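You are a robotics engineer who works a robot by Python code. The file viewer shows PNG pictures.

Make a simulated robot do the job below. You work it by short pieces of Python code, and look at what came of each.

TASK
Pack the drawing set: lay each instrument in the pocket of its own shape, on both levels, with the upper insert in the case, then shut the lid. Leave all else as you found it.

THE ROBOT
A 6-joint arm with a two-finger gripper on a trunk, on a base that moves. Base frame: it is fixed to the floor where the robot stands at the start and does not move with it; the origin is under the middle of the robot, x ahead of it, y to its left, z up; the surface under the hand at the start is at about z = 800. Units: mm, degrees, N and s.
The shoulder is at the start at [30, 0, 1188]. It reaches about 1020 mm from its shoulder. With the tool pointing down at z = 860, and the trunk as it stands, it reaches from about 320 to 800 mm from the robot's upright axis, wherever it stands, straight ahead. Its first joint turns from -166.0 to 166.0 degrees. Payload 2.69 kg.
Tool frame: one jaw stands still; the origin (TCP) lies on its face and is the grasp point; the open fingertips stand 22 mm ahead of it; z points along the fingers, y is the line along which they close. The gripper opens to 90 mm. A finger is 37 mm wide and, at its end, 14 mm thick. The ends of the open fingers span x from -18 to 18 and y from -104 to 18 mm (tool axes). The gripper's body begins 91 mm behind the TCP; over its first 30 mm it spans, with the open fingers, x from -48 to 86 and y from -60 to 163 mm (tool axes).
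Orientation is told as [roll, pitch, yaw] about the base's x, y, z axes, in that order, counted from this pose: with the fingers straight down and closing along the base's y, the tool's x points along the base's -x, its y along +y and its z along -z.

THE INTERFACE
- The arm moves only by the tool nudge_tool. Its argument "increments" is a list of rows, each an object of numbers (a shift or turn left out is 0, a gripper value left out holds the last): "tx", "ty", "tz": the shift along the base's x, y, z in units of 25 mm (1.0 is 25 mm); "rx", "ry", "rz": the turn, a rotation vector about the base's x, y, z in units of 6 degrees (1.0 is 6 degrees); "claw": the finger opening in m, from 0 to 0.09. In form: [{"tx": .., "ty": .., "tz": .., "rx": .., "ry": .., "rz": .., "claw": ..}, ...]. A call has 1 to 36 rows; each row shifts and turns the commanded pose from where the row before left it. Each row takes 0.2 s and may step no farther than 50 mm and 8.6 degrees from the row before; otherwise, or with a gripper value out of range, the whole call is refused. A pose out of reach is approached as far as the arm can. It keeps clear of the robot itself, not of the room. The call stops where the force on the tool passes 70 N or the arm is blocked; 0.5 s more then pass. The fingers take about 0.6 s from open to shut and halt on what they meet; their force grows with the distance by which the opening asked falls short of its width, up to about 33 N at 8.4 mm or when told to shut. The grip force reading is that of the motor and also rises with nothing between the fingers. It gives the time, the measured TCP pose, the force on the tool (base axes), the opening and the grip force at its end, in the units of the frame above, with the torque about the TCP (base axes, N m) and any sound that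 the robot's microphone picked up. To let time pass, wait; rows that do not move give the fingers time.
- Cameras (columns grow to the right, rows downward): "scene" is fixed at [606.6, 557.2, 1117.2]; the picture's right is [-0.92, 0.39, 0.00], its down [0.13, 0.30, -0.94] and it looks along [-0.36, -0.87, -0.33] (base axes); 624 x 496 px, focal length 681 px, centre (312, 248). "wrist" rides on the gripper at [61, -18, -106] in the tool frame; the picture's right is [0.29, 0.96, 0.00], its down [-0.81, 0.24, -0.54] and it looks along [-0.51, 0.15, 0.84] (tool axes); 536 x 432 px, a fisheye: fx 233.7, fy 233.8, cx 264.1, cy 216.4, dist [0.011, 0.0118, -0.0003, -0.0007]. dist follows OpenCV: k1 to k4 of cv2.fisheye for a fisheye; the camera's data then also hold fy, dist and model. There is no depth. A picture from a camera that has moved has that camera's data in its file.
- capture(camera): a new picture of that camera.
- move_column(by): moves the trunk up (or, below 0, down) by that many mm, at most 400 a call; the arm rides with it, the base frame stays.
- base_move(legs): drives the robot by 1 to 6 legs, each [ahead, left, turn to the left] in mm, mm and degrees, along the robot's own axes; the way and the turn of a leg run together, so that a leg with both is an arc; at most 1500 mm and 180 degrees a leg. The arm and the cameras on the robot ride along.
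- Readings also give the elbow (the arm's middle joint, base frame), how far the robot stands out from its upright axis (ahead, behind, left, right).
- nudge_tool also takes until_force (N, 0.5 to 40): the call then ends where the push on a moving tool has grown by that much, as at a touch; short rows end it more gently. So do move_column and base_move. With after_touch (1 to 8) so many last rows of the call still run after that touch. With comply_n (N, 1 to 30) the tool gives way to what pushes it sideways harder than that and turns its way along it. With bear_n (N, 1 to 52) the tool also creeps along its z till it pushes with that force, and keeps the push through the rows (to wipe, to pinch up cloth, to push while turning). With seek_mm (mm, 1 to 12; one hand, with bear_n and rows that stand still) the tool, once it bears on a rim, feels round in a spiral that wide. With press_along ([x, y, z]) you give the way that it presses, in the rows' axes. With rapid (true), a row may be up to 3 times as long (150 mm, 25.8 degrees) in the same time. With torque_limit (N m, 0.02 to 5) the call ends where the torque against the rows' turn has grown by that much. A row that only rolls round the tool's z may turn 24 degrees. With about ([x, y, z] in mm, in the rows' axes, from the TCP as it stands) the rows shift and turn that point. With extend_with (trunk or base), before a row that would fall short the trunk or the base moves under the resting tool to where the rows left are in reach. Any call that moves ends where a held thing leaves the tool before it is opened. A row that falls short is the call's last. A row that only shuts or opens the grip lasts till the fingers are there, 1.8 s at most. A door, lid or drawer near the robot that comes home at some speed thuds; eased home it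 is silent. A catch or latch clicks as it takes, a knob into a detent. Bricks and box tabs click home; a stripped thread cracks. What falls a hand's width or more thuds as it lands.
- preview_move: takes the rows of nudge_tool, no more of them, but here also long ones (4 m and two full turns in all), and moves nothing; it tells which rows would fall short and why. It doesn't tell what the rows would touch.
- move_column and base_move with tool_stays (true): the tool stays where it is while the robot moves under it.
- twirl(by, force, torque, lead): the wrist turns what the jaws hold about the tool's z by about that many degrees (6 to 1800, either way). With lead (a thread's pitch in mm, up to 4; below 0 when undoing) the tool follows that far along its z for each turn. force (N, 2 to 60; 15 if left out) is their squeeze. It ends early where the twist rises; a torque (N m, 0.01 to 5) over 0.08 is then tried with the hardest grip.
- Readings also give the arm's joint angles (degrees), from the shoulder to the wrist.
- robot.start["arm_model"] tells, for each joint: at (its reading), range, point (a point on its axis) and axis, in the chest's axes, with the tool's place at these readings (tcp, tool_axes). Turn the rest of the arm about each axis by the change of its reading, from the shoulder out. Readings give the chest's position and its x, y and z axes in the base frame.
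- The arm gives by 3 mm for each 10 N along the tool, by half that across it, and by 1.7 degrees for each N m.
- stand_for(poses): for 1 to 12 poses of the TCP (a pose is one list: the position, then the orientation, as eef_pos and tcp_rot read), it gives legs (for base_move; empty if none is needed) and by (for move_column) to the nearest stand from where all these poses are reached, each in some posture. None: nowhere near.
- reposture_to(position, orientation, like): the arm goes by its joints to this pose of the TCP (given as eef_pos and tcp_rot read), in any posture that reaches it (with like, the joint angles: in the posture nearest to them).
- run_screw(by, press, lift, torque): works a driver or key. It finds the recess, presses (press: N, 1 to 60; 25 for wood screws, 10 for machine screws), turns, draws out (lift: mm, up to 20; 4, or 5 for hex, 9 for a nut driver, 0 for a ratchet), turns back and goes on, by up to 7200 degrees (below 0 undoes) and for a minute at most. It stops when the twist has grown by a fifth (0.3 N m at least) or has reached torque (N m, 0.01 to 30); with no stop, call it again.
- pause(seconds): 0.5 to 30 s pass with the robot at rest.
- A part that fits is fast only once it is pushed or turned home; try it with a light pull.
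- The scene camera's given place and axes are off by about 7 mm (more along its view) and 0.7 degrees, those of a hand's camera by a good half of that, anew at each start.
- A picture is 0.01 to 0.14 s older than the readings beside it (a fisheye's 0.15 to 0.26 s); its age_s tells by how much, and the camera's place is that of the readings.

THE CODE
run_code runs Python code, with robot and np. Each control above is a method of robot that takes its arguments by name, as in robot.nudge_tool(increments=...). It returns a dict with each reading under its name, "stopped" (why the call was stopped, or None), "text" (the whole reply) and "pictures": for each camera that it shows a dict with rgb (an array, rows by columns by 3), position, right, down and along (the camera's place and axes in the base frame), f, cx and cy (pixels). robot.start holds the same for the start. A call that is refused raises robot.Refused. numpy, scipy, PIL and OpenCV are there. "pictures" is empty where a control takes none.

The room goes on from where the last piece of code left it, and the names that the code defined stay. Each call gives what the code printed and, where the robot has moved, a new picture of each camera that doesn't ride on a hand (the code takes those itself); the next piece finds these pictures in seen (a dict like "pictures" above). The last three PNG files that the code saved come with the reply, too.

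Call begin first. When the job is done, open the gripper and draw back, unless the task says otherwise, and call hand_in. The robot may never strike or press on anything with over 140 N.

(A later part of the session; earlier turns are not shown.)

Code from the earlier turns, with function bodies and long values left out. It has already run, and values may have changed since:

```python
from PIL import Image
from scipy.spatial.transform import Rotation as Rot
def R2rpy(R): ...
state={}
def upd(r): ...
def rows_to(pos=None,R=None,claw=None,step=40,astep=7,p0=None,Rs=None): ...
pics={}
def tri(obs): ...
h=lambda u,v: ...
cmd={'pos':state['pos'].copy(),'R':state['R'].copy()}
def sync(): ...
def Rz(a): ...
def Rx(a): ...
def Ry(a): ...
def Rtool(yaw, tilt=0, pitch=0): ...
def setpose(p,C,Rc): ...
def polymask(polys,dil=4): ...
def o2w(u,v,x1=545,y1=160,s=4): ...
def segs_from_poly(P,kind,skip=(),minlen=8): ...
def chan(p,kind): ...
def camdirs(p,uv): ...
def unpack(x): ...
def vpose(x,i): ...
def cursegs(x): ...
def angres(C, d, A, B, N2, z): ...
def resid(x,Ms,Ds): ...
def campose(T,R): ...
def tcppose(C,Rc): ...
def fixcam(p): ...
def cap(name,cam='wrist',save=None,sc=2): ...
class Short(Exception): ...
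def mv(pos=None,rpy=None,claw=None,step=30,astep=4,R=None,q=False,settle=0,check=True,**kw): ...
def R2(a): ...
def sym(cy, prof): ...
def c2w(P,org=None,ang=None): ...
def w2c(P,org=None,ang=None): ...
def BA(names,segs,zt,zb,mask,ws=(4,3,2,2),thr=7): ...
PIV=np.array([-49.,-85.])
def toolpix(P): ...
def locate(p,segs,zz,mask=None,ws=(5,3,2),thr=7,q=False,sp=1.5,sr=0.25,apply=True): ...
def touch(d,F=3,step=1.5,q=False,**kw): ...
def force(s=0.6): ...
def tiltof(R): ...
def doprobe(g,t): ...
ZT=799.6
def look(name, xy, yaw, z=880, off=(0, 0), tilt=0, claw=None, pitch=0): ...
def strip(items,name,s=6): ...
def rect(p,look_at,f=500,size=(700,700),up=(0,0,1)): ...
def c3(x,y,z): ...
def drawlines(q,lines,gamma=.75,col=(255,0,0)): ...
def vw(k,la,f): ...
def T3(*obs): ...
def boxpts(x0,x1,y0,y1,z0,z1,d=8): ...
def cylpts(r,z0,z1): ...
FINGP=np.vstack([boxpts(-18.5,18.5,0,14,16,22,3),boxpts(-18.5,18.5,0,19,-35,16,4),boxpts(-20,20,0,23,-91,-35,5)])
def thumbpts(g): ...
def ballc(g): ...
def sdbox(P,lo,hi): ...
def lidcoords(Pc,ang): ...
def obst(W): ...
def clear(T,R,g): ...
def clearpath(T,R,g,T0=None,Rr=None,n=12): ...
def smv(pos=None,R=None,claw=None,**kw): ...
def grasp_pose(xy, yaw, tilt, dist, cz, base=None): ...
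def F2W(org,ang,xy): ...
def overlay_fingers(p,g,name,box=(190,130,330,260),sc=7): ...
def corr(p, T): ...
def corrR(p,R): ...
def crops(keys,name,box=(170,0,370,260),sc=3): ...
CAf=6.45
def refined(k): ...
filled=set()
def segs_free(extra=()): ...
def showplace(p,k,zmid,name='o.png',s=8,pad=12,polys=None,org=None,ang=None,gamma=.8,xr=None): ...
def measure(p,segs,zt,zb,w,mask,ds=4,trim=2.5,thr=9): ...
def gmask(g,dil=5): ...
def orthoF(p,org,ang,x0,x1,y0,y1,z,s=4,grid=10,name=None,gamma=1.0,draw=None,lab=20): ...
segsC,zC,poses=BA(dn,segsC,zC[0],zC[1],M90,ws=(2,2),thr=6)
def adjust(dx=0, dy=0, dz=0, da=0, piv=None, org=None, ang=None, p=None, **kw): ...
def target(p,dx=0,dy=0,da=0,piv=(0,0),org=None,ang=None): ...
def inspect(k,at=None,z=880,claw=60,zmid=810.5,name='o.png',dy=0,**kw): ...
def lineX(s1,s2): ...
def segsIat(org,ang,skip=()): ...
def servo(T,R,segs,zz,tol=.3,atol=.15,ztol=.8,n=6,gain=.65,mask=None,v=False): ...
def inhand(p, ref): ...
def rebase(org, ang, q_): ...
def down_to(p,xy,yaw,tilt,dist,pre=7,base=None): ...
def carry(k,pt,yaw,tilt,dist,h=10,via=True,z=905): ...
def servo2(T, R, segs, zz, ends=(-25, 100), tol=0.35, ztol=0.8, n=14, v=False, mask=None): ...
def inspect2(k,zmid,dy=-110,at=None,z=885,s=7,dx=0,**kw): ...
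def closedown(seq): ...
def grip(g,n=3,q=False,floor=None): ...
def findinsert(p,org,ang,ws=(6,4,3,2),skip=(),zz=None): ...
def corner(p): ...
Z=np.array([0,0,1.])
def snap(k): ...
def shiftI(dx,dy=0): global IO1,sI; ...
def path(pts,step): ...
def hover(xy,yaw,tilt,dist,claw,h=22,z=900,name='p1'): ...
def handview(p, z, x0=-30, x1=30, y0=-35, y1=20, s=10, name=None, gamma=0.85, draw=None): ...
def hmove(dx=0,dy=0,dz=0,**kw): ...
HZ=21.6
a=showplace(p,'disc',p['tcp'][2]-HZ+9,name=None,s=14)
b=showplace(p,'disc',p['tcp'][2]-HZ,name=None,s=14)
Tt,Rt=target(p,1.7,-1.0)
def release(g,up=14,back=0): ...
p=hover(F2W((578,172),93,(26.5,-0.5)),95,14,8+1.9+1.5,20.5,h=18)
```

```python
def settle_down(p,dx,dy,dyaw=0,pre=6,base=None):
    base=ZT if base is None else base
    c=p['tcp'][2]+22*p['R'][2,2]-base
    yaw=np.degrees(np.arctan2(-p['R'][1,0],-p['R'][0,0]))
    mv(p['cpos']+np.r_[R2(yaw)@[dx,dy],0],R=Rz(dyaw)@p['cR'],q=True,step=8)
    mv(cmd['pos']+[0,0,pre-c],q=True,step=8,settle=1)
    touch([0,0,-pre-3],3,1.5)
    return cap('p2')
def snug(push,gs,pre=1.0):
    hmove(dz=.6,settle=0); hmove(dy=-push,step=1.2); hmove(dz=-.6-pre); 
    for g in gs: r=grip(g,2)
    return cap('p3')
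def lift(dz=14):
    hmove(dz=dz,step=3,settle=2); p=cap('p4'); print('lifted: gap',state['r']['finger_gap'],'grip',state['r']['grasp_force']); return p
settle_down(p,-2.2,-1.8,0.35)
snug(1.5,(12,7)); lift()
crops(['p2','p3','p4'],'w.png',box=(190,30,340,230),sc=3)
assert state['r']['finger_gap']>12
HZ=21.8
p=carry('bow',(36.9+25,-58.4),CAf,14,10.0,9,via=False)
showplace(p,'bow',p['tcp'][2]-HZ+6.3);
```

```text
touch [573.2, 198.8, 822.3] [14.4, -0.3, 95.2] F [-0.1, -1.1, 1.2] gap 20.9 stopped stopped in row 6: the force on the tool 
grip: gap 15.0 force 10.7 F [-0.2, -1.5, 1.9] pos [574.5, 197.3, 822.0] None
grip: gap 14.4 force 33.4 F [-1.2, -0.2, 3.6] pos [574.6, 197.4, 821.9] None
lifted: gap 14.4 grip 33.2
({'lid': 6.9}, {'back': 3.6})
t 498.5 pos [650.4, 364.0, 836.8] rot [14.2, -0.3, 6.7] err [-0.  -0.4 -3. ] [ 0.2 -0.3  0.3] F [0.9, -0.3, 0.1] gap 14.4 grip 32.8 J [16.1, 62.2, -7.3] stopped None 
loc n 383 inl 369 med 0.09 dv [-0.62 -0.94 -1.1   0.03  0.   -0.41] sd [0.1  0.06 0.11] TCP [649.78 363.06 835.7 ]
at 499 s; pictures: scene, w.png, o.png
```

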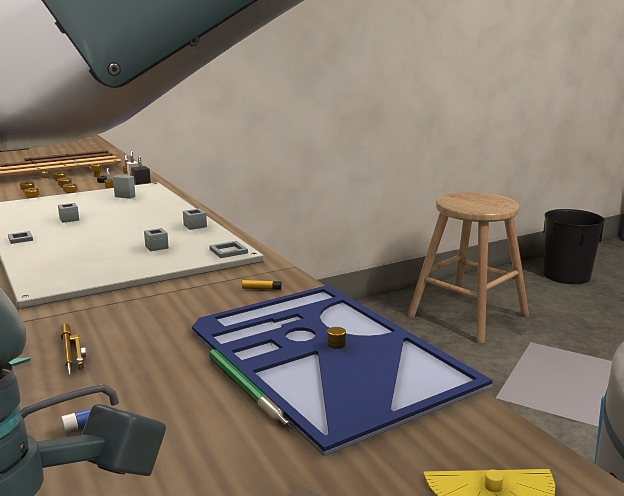

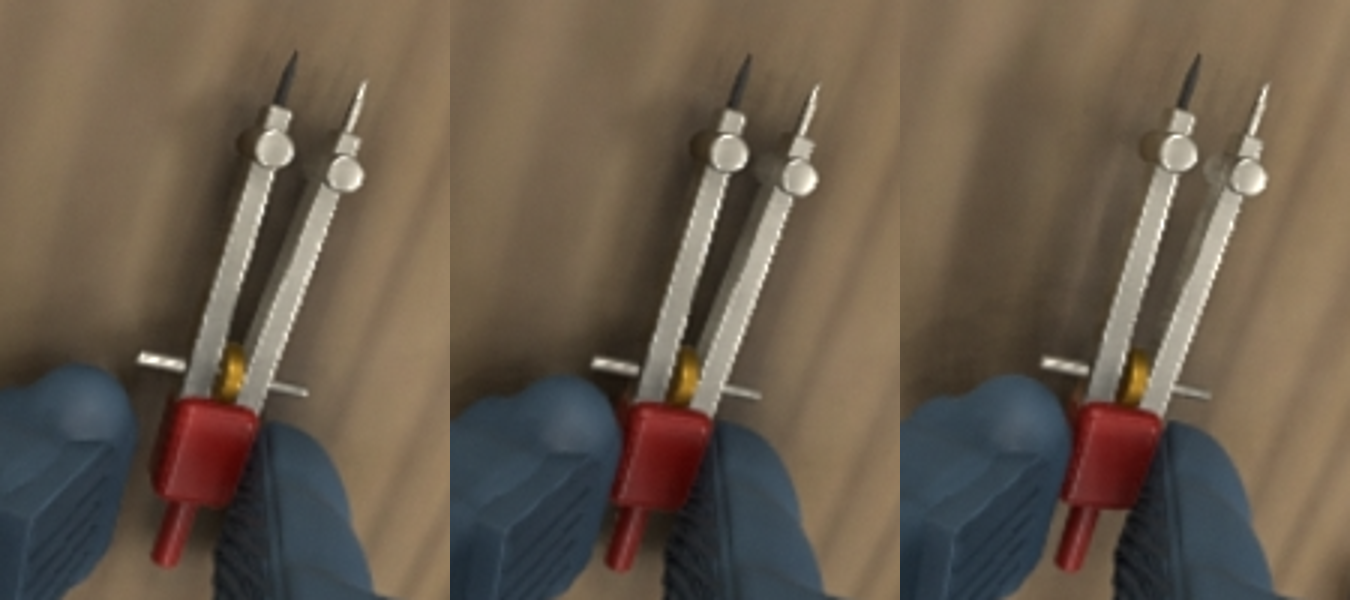

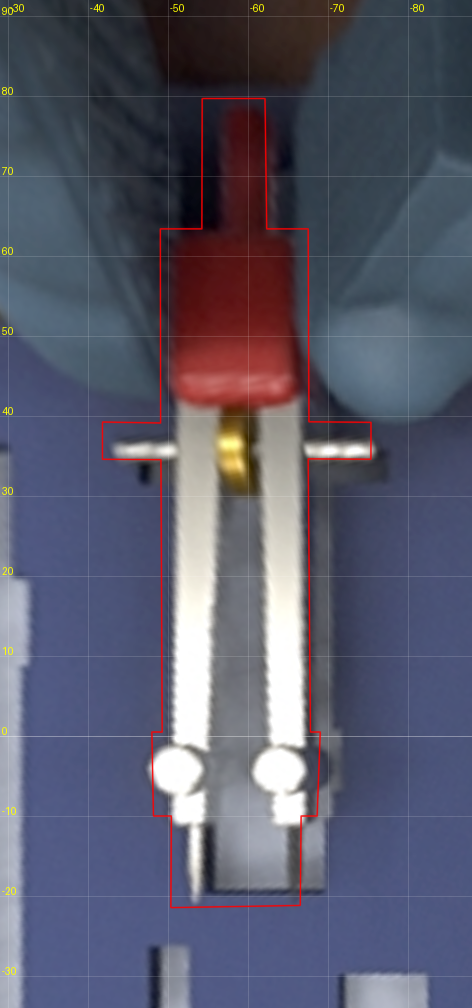

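```python
Tt,Rt=target(p,1.0,1.1); Tt[2]=809.5+HZ+1.5
p=servo2(Tt,Rt,segs_free(['bow']),zC,ends=(-15,80))
release(18.5,back=-1)
inspect2('bow',812,dy=-80,at=(15,-58),s=7,dx=-10)
```

```text
servo 9 worst 0.24 [-0.11 -0.18 -0.56] [0.02 0.05 0.03] F [-0.9, 0.4, -0.6]
grip: gap 18.4 force 0.1 F [0.2, 0.6, 0.3] pos [652.0, 364.1, 834.7] None
loc n 470 inl 466 med 0.07 dv [-1.38  0.31 -1.14  0.03 -0.05 -0.13] sd [0.16 0.1  0.1 ] TCP [648.12 380.01 882.66]
loc n 488 inl 483 med 0.07 dv [-2.   -1.63  0.96 -0.07 -0.18 -0.19] sd [0.16 0.1  0.24] TCP [647.4  296.57 882.66]
cam slope [ 0.16 -0.01]
cam slope [0.22 0.47]
at 510 s; pictures: scene, o.png
```

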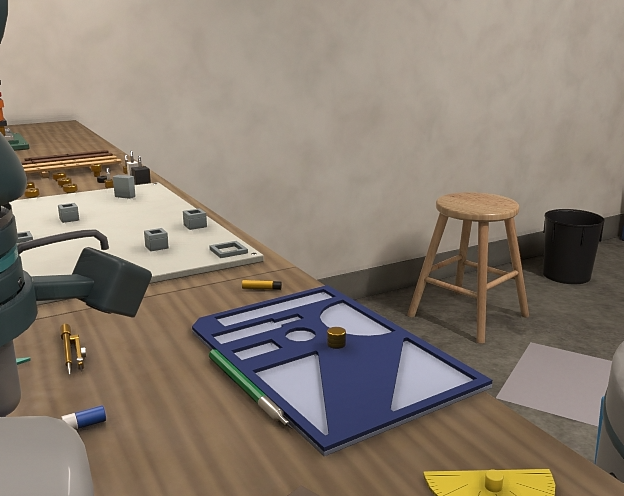

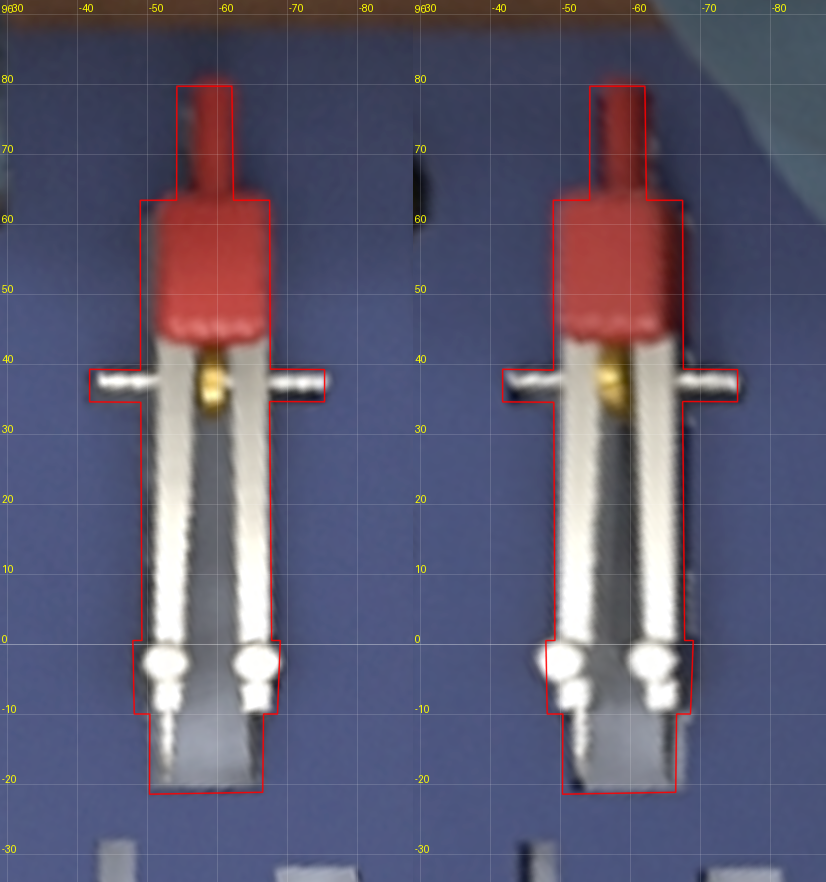

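```python
filled.add('bow')
smv([580,150,905],Rtool(40),claw=19,q=True)
p=hover(F2W((593,-75),-90,(11.7,-4.2)),88.4,16,2.4+1.5,18,h=18)
handview(p,ZT+5,-50,70,-30,15,9,name='o.png');
```

```text
t 518.4 pos [589.5, -86.0, 839.5] rot [16.3, -0.3, 88.3] err [-1.5  0.8  0.8] [ 0.3  0.3 -0.1] F [0.9, 1.2, -0.9] gap 17.6 grip 0.0 J [-6.2, 87.5, -112.8] stopped None
at 518 s; pictures: scene, w.png, o.png
```

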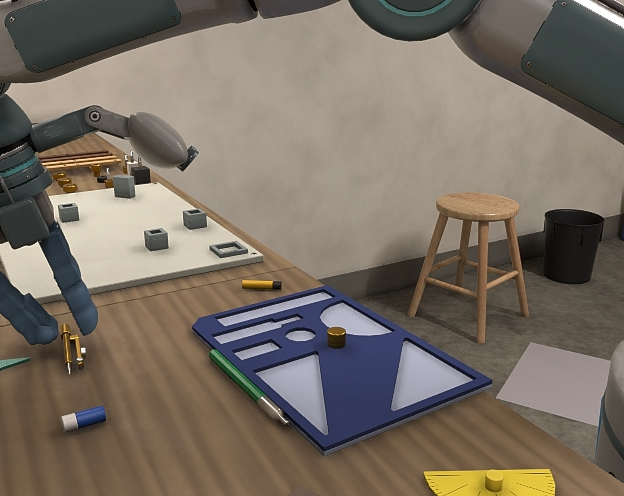

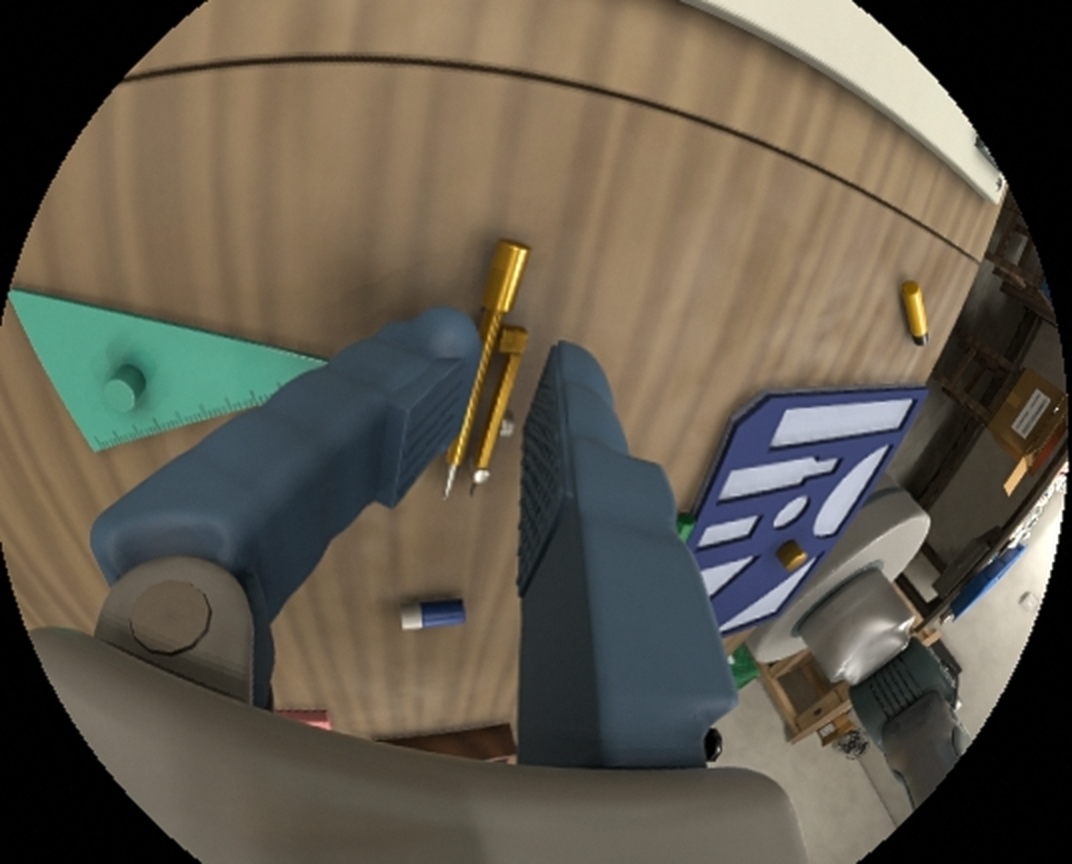

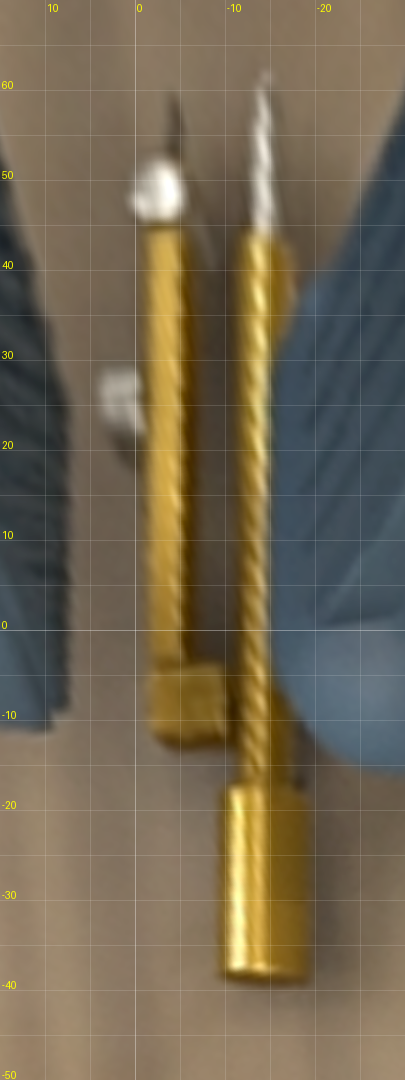

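```python
settle_down(p,2.5,1.3,0)
snug(1.6,(10,),pre=1.8)
r=state['r']
if r['grasp_force']>3: grip(5,2); cap('p3')
lift(10)
crops(['p2','p3','p4'],'w.png',box=(200,110,320,280),sc=4)
```

```text
touch [589.2, -85.1, 821.7] [16.3, -0.2, 88.3] F [0.9, 0.7, 0.9] gap 17.6 stopped stopped in row 4: the force on the tool 
grip: gap 10.0 force 3.6 F [0.8, 0.0, 1.9] pos [589.9, -83.9, 823.2] None
grip: gap 4.1 force 0.0 F [0.9, -0.5, 1.2] pos [591.9, -84.9, 821.6] stopped in row 3: the held thing left the tool; the commanded pose is now the measured one
lifted: gap 4.4 grip 0.0
at 527 s; pictures: scene, w.png
```

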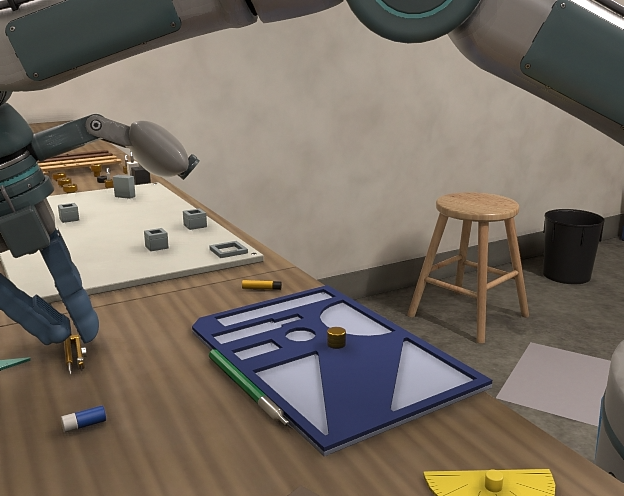

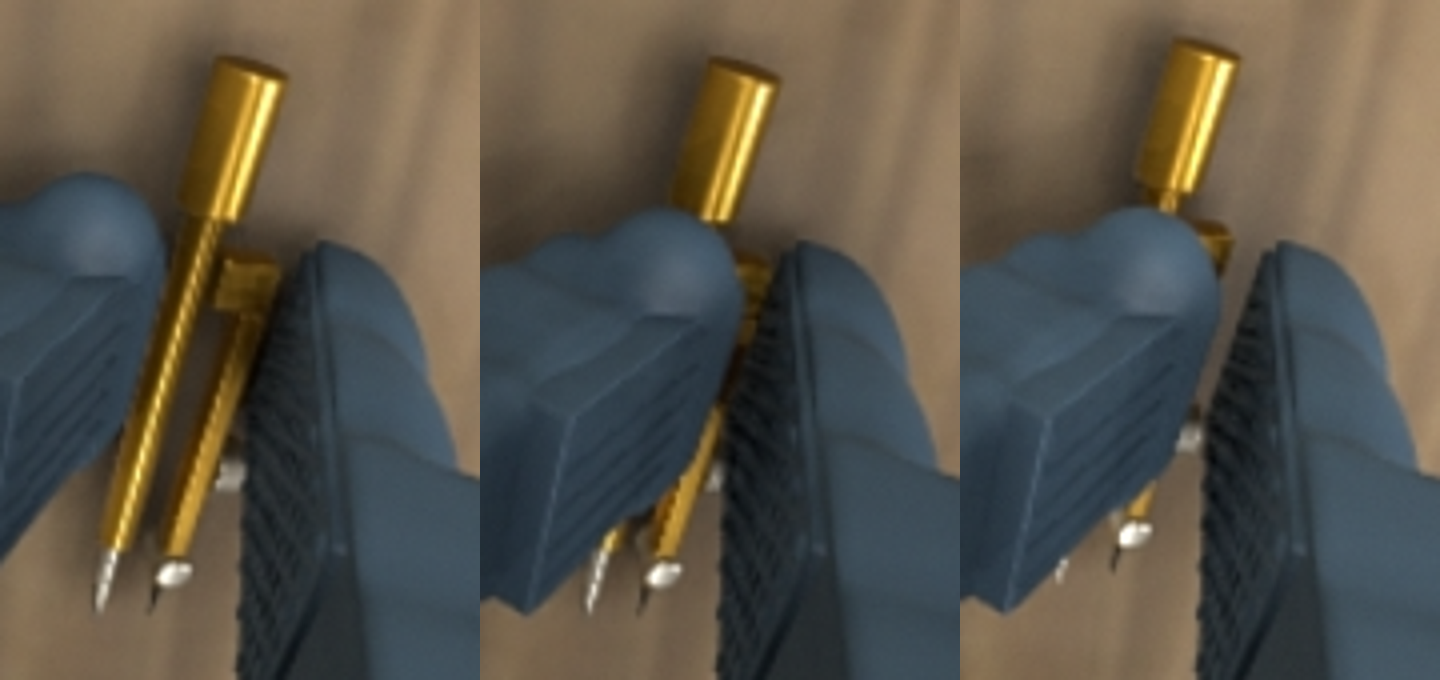

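```python
hmove(dz=4); grip(19,2,floor=803)
T,R=grasp_pose(F2W((593,-75),-90,(22,-4.2)),88.4,17.5,3.9,16)
mv(T,R=R,q=True,settle=2,step=8)
p=cap('p1'); handview(p,ZT+5,-40,75,-30,15,8,name='o.png');
```

```text
grip: gap 17.8 force 0.1 F [-0.3, -0.4, -0.2] pos [590.6, -85.1, 835.9] None
at 529 s; pictures: scene, o.png
```

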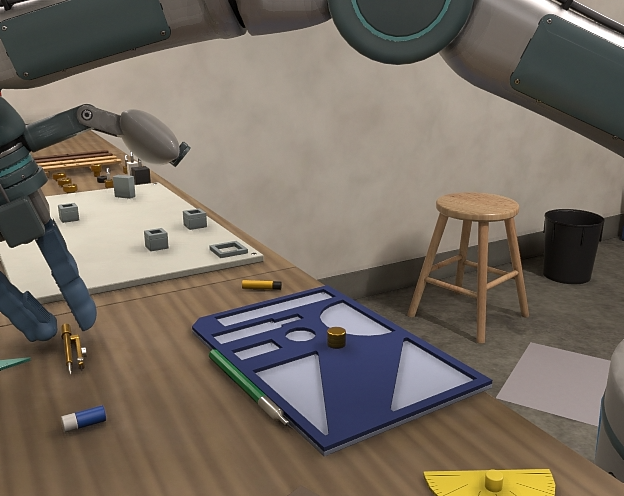

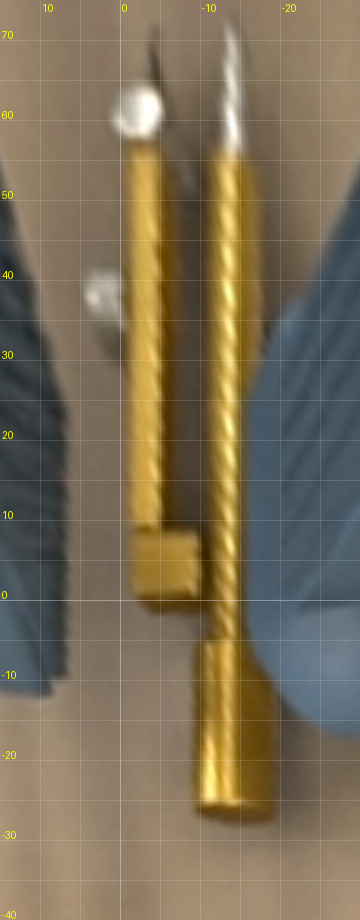

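```python
settle_down(p,1.0,1.0,0)
snug(1.2,(10,),pre=3.0)
print(force()[0])
crops(['p2','p3'],'w.png',box=(200,110,320,290),sc=4)
```

```text
touch [591.1, -98.3, 821.3] [17.8, -0.2, 88.2] F [-1.1, -0.2, 1.1] gap 17.8 stopped stopped in row 6: the force on the tool 
grip: gap 12.0 force 7.3 F [0.5, 0.4, 5.4] pos [592.5, -95.9, 822.8] None
[1.1 0.8 5.3]
at 536 s; pictures: scene, w.png
```

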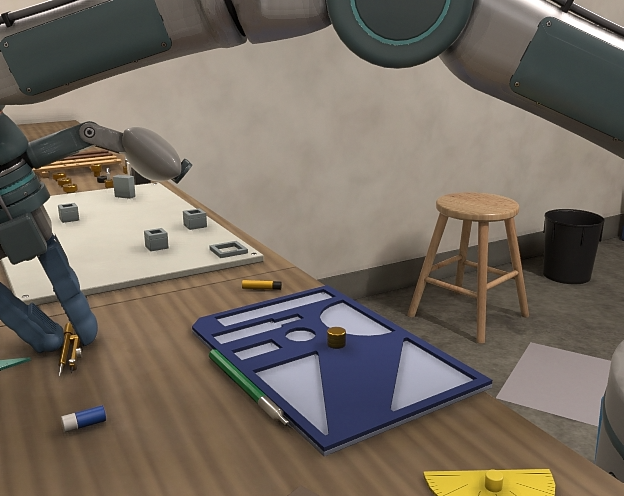

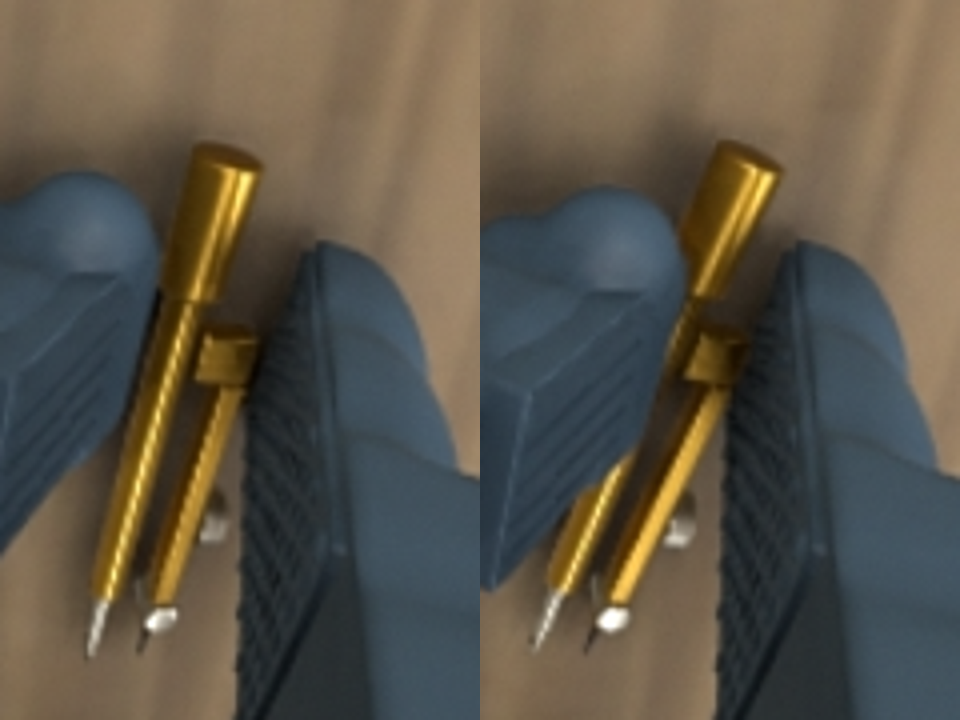

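```python
hmove(dz=9,step=1.5,settle=2); cap('p4'); print(state['r']['finger_gap'],state['r']['grasp_force'],state['r']['stopped'])
force(3); cap('p5'); print(state['r']['finger_gap'],state['r']['grasp_force'])
crops(['p3','p4','p5'],'w.png',box=(200,110,320,290),sc=4)
```

```text
Traceback (most recent call last):
  File "code80", line 2, in <module>
    hmove(dz=9,step=1.5,settle=2); cap('p4'); print(state['r']['finger_gap'],state['r']['grasp_force'],state['r']['stopped'])
    ~~~~~^^^^^^^^^^^^^^^^^^^^^^^^
  File "code68", line 8, in hmove
    return mv(cmd['pos']+np.r_[R2(yaw)@[dx,dy],dz],q=True,check=False,**kw)
  File "code19", line 34, in mv
    if r['stopped'] and not kw: raise Short(r['text'])
                                ^^^^^^^^^^^^^^^^^^^^^^
Short: t: 537.0
eef_pos: [590.7, -97.0, 825.1]
tcp_rot: [17.8, -0.2, 88.2]
ft_force: [0.3, 0.9, -0.3]
torque: [-0.03, -0.03, 0.01]
finger_gap: 9.6
grasp_force: 0.1
joint angles: [26.1, 58.2, 0.0, 48.6, -7.0, 89.2, -113.2]
elbow: [327.8, 67.4, 1126.6]
joints allow a turn about the tool's z of: [280.0, -60.0]
trunk travel left (down, up): [-15.0, 525.0]
robot x, y, heading: [-28.6, 223.7, -0.3]
stands out: [756.0, 270.0, 270.0, 411.0]
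chest position: [-26.3, 225.3, 946.6]
chest axes: [[1.0, -0.0004, -0.0038], [0.0004, 1.0, 0.0017], [0.0038, -0.0018, 1.0]]
stopped in row 6: the held thing left the tool; the commanded pose is now the measured one
at 537 s; pictures: scene
```

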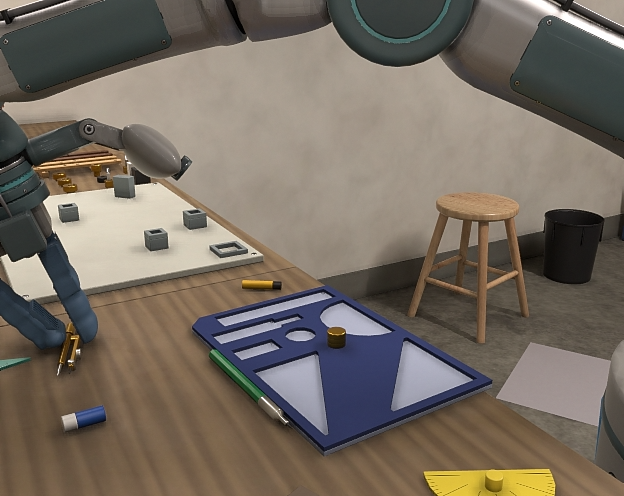

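```python
import inspect as _insp
sync()
hmove(dz=14)
print(state.keys() if isinstance(state,dict) else state)
print(cmd)
```

```text
dict_keys(['pos', 'rpy', 'R', 'r'])
{'pos': array([590.7, -97. , 839.1]), 'R': array([[-0.03141057, -0.95169309, -0.30544007],
       [-0.99950047,  0.02884056,  0.01292403],
       [-0.00349065,  0.30569344, -0.95212359]])}
at 538 s; pictures: scene
```

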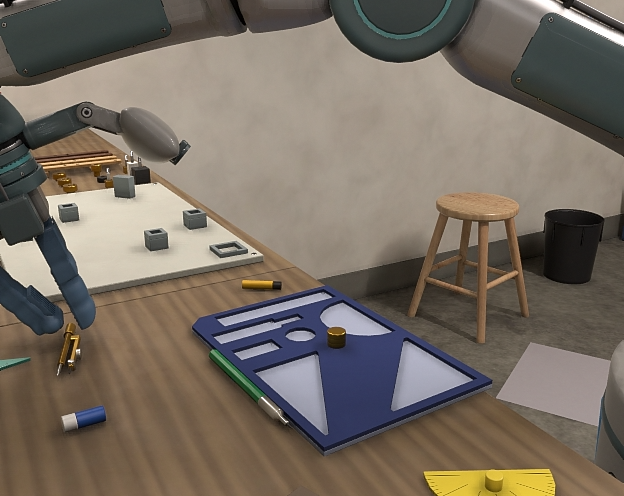

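```python
for g in [0,3,5,8,10,12,15,20,25,30,40,50]:
    print(g, np.round(ballc(g),1))
hmove(dz=20)
p=cap('p1',save='w.png')
handview(p,803,-50,70,-50,40,8,name='hv.png')
print(p['tcp'])
```

```text
0 [-9.7  0.8]
3 [-12.7   1.8]
5 [-14.7   2.5]
8 [-17.7   3.5]
10 [-19.7   4.2]
12 [-21.7   4.6]
15 [-24.7   5.2]
20 [-29.7   5.7]
25 [-34.7   6.2]
30 [-39.7   6.5]
40 [-49.7   7.2]
50 [-59.7   6.1]
[589.3 -95.3 858.7]
at 540 s; pictures: scene, w.png, hv.png
```

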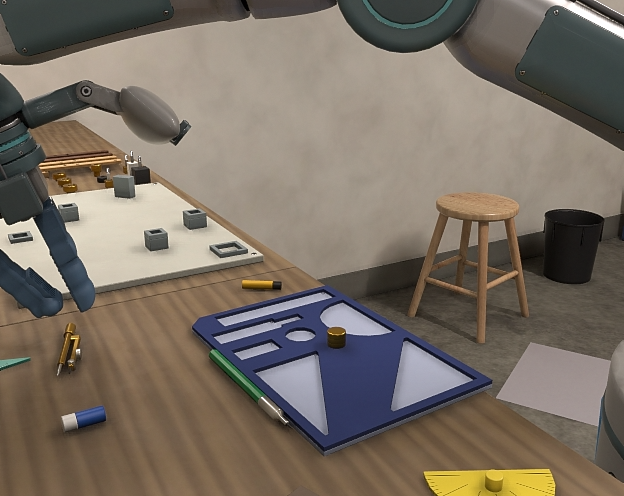

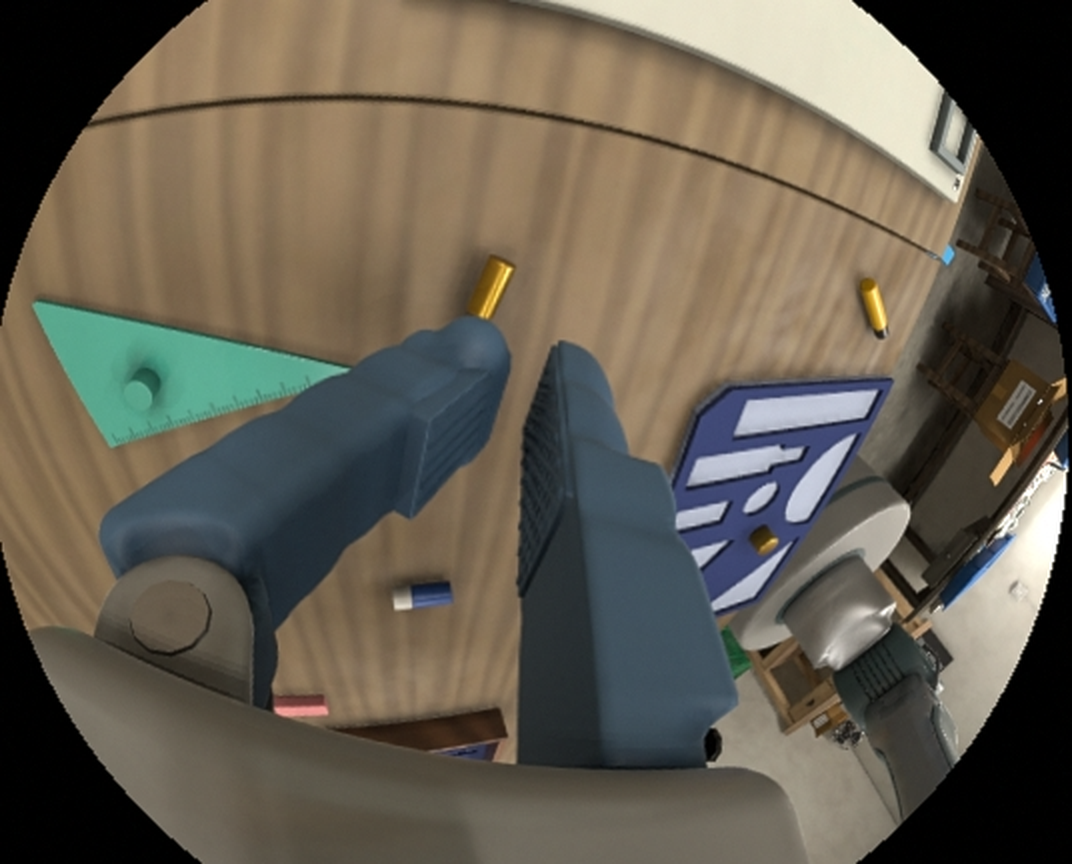

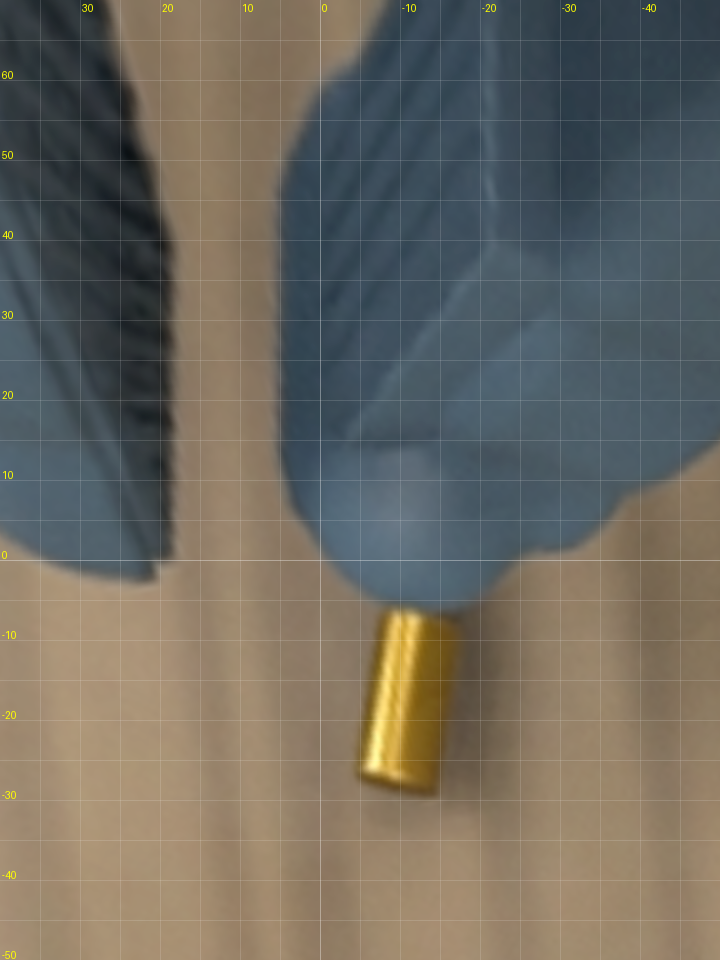

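```python
mv(cmd['pos']+[0,0,35],q=True)
p=hover((597,55),92,7,22,45,h=35,z=895)
handview(p,806,-40,40,-70,25,9,name='hv.png')
print(p['tcp'],PIV,FINGP.min(0),FINGP.max(0))
```

```text
t 543.8 pos [576.4, 55.4, 857.3] rot [7.0, 0.0, 92.2] err [-1.3  1.1  0.9] [-0.   0.   0.2] F [0.3, 0.2, -0.6] gap 44.9 grip 0.1 J [-2.2, 67.6, -106.9] stopped None 
[576.4  55.4 857.3] [-49. -85.] [-20.   0. -91.] [20. 23. 22.]
at 544 s; pictures: scene, w.png, hv.png
```

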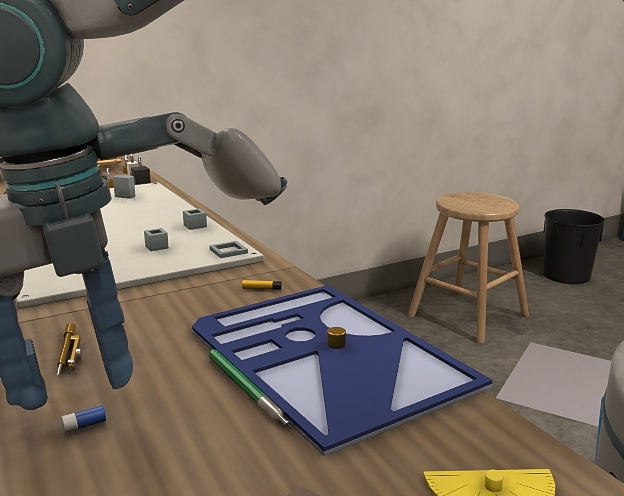

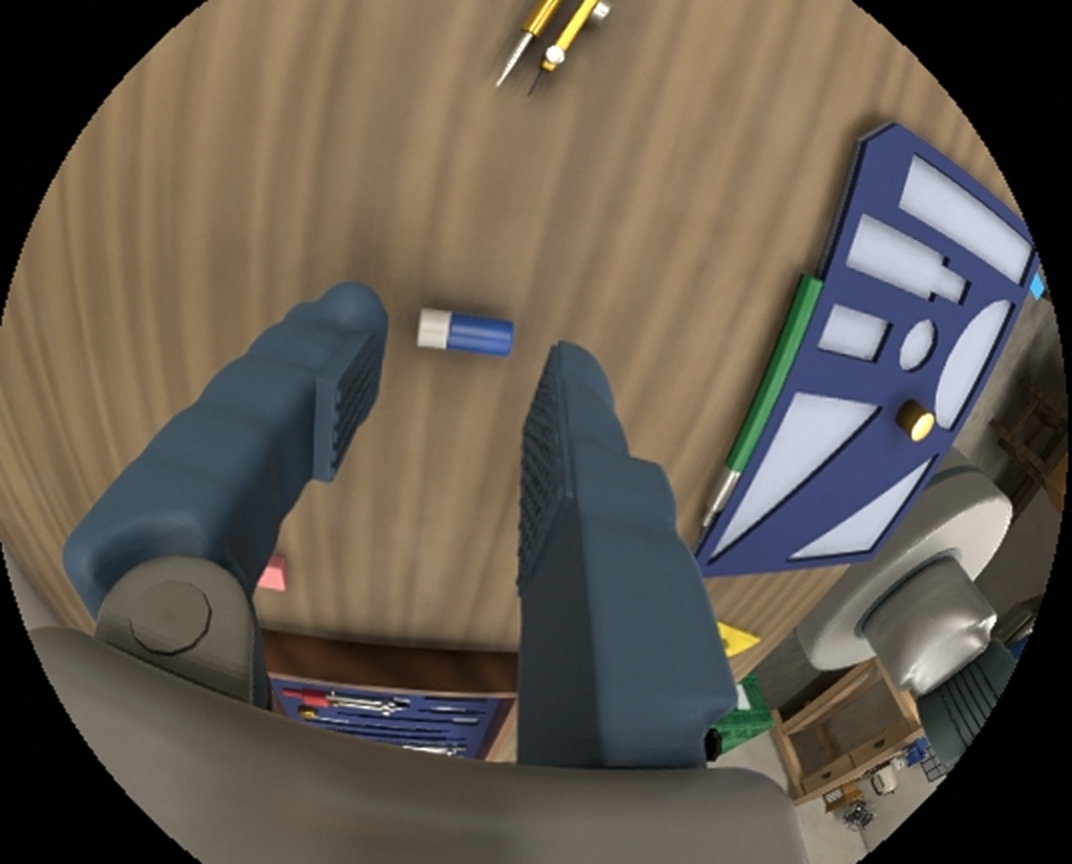

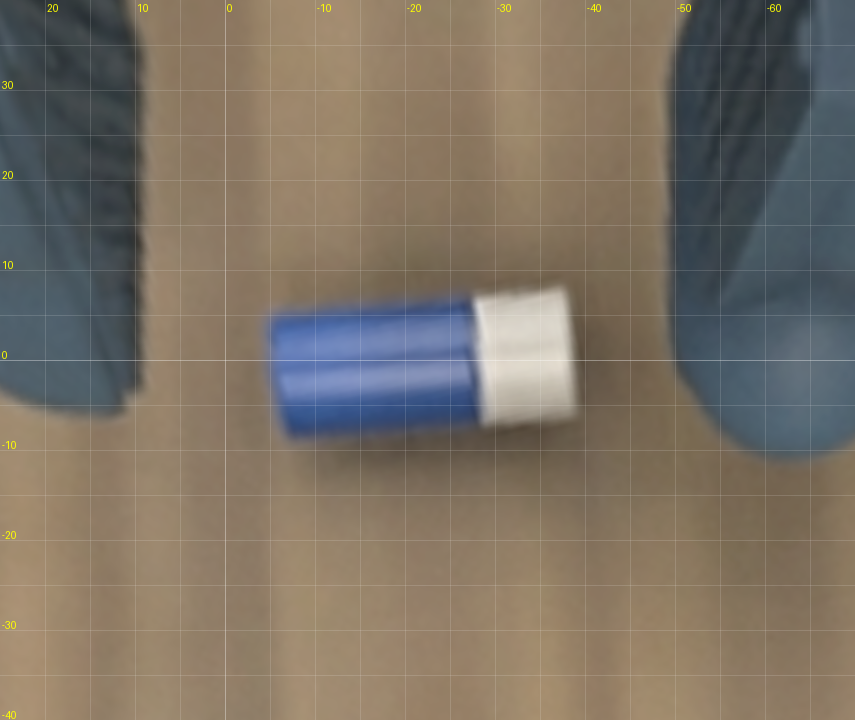

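```python
p=settle_down(pics['p1'],-0.5,-1.5,3.8)
a=handview(p,806,-25,25,-55,15,9)
p=snug(2.5,[36,30,24],pre=0.2)
b=handview(p,806,-25,25,-55,15,9)
Image.fromarray(np.hstack([a,b])).save('hv.png')
print(p['tcp'])
```

```text
touch [580.0, 55.5, 825.1] [6.9, -0.3, 95.6] F [0.2, 1.0, 1.4] gap 44.9 stopped stopped in row 5: the force on the tool 
grip: gap 36.0 force 0.1 F [-0.3, 1.2, 1.0] pos [582.9, 56.0, 823.6] None
grip: gap 31.8 force 5.0 F [0.0, -0.7, 1.0] pos [583.2, 55.5, 823.6] None
grip: gap 30.8 force 24.1 F [-0.5, 0.0, 1.2] pos [582.1, 54.3, 823.0] None
[582.1  54.3 823. ]
at 553 s; pictures: scene, hv.png
```

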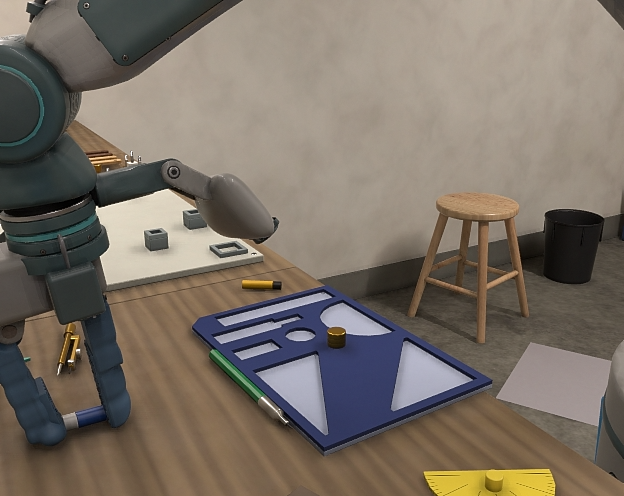

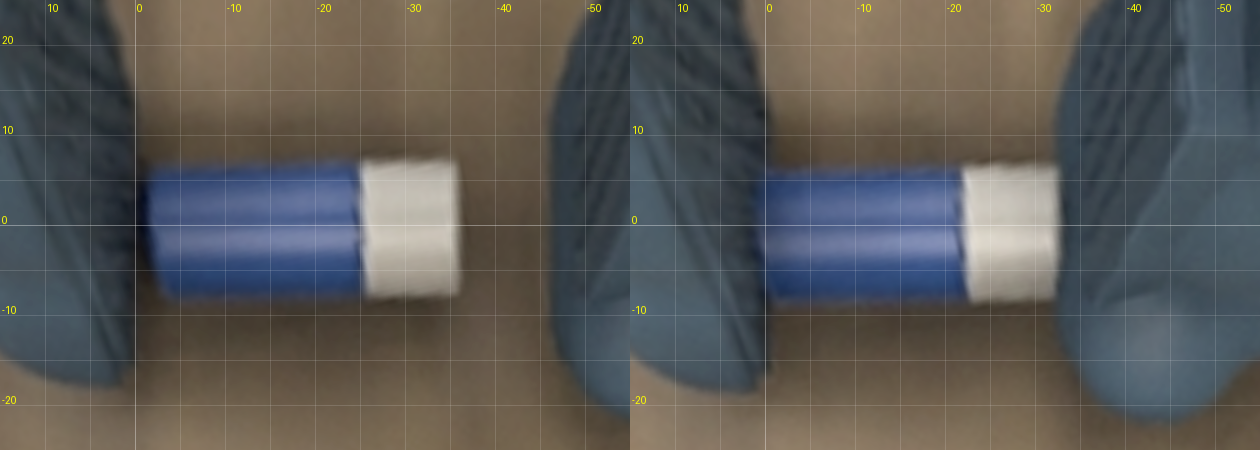

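```python
grip(35,2); hmove(dz=1.0); hmove(dx=3.8); hmove(dz=-1.0)
grip(28,2); grip(22,2)
p=cap('p3'); a=handview(p,806,-25,25,-45,15,9); HZ=p['tcp'][2]-ZT; print('HZ',HZ)
p=lift(14); b=handview(p,p['tcp'][2]-22.5+6.5,-25,25,-45,15,9)
Image.fromarray(np.hstack([a,b])).save('hv.png')
for xx in (-79,-76,-74,-72,-70):
  for hh in (1,4):
    T,R=grasp_pose(c2w((xx,-101.2+4.5)),CAf+90,7,0,hh,base=809.5)
    b_,f_=clear(T,R,36); print(xx,hh,{k:round(v,1) for k,v in f_.items() if v<8},{k:round(v,1) for k,v in b_.items() if v<20})
```

```text
grip: gap 34.7 force 0.1 F [0.0, 0.7, 0.9] pos [581.6, 54.6, 823.1] None
grip: gap 31.3 force 10.4 F [-0.5, -0.2, -0.7] pos [581.5, 59.9, 823.7] None
grip: gap 31.0 force 32.4 F [-0.3, 0.1, 0.3] pos [581.5, 59.6, 823.3] None
HZ 23.699999999999932
lifted: gap 31.0 grip 31.9
-79 1 {'front': np.float64(-3.5), 'right': np.float64(3.9)} {}
-79 4 {'front': np.float64(-2.9), 'right': np.float64(4.2)} {}
-76 1 {'front': np.float64(-3.2), 'right': np.float64(3.9)} {}
-76 4 {'front': np.float64(-3.2), 'right': np.float64(4.2)} {}
-74 1 {'front': np.float64(-1.2), 'right': np.float64(3.9)} {}
-74 4 {'front': np.float64(-1.2), 'right': np.float64(4.2)} {}
-72 1 {'front': np.float64(0.8), 'right': np.float64(3.9)} {}
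-72 4 {'front': np.float64(0.8), 'right': np.float64(4.2)} {}
-70 1 {'front': np.float64(2.8), 'right': np.float64(3.9)} {}
-70 4 {'front': np.float64(2.8), 'right': np.float64(4.2)} {}
at 559 s; pictures: scene, hv.png
```

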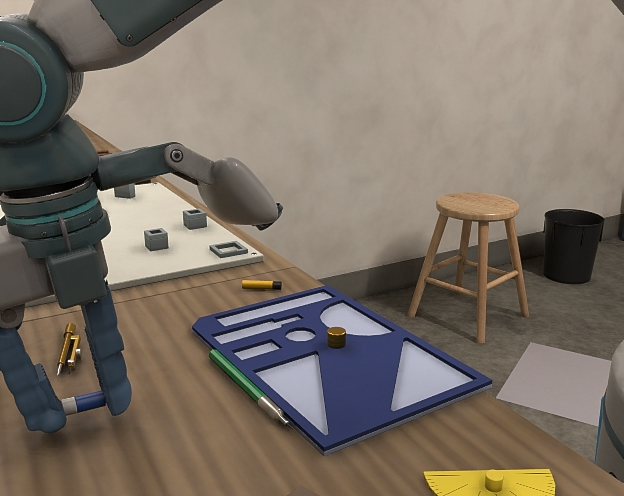

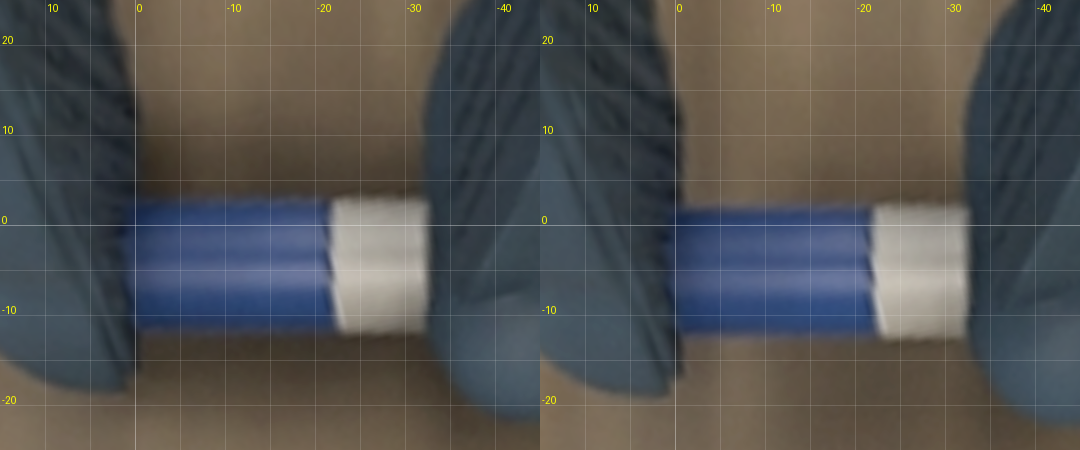

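```python
HZ=23.0
p=carry('blue',(-69,-101.2+5),CAf+90,7,0,h=12)
showplace(p,'blue',p['tcp'][2]-HZ+6.5,pad=22)
print(w2c(p['tcp']+22*p['R'][:,2]))
```

```text
({}, {'front': 3.8, 'right': 8.2})
t 564.9 pos [527.5, 309.7, 843.1] rot [7.1, 0.2, 96.1] err [-0.1  1.6 -0.2] [-0.2  0.1 -0.4] F [0.5, 1.3, -1.0] gap 31.0 grip 32.1 J [0.3, 59.5, -87.5] stopped None 
loc n 221 inl 214 med 0.11 dv [-1.25 -0.91 -2.15  0.05  0.2  -0.13] sd [0.28 0.14 0.28] TCP [526.25 308.79 840.95]
[-70.41723924 -95.40022272]
at 565 s; pictures: scene, o.png
```

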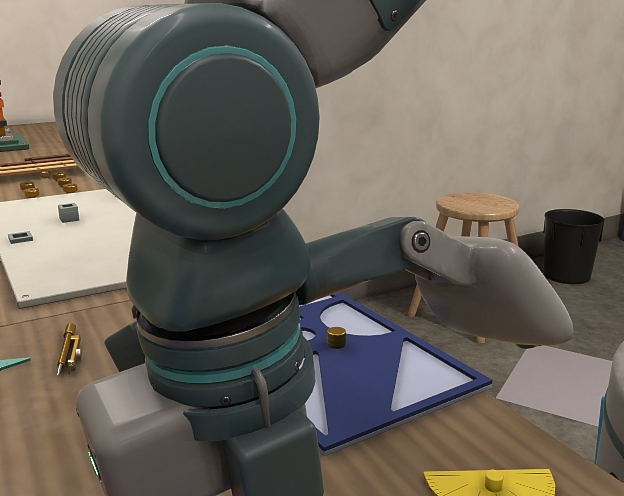

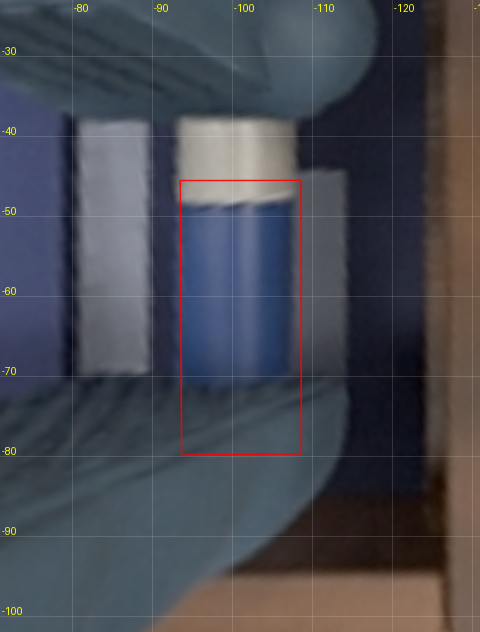

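```python
Tt,Rt=target(p,-0.3,-0.5,0); Tt[2]=809.5+HZ+0.5
p=servo2(Tt,Rt,segs_free(['blue']),zC,ends=(-5,5))
a=showplace(p,'blue',p['tcp'][2]-HZ+6.5,pad=18,name=None)
grip(35,2,floor=790); p=cap('q5'); locate(p,segs_free(['blue']),zC,thr=5)
b=showplace(p,'blue',813.5,pad=18,name=None)
Image.fromarray(np.hstack([a,b])).save('o.png')
def ballw(T,R,g): return T+R@np.r_[0,ballc(g)]
def about_ball(dt,g=None,dz=0,n=4):
    # tilt about the thumb's roller
    g=state['r']['finger_gap'] if g is None else g
    B=ballw(cmd['pos'],cmd['R'],g)+[0,0,dz]; ax=-cmd['R'][:,0]; R0_=cmd['R'].copy(); rows=[]; P=cmd['pos'].copy(); Rp=R0_
    for i in range(1,n+1):
        Rn=Rot.from_rotvec(ax*dt*i/n,degrees=True).as_matrix()@R0_; Tn=B-Rn@np.r_[0,ballc(g)]
        rows+=rows_to(Tn,Rn,None,30,6,P,Rp); P,Rp=Tn,Rn
    return rows,P,Rp
B=ballw(p['tcp'],p['R'],35); print('ball',w2c(B),B[2]-9.7-809.5)
rows,P,Rp=about_ball(18); print(P,R2rpy(Rp),clearpath(P,Rp,35))
```

```text
servo 2 worst 0.39 [ 0.37 -0.12 -0.22] [ 0.    0.01 -0.03] F [-0.6, 0.2, 0.5]
grip: gap 34.6 force 0.0 F [0.5, -0.4, 2.6] pos [529.3, 308.1, 835.3] None
loc n 233 inl 226 med 0.11 dv [-3.27 -0.64 -1.7  -0.01  0.35 -0.31] sd [0.25 0.16 0.29] TCP [526.03 307.46 833.6 ]
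ball [-24.48693254 -96.63141045] 2.022455403197455
[532.42740615 308.10401923 848.325498  ] [25.          0.         96.47238775] ({}, {'front': 2.7, 'right': 4.3})
at 568 s; pictures: scene, o.png
```

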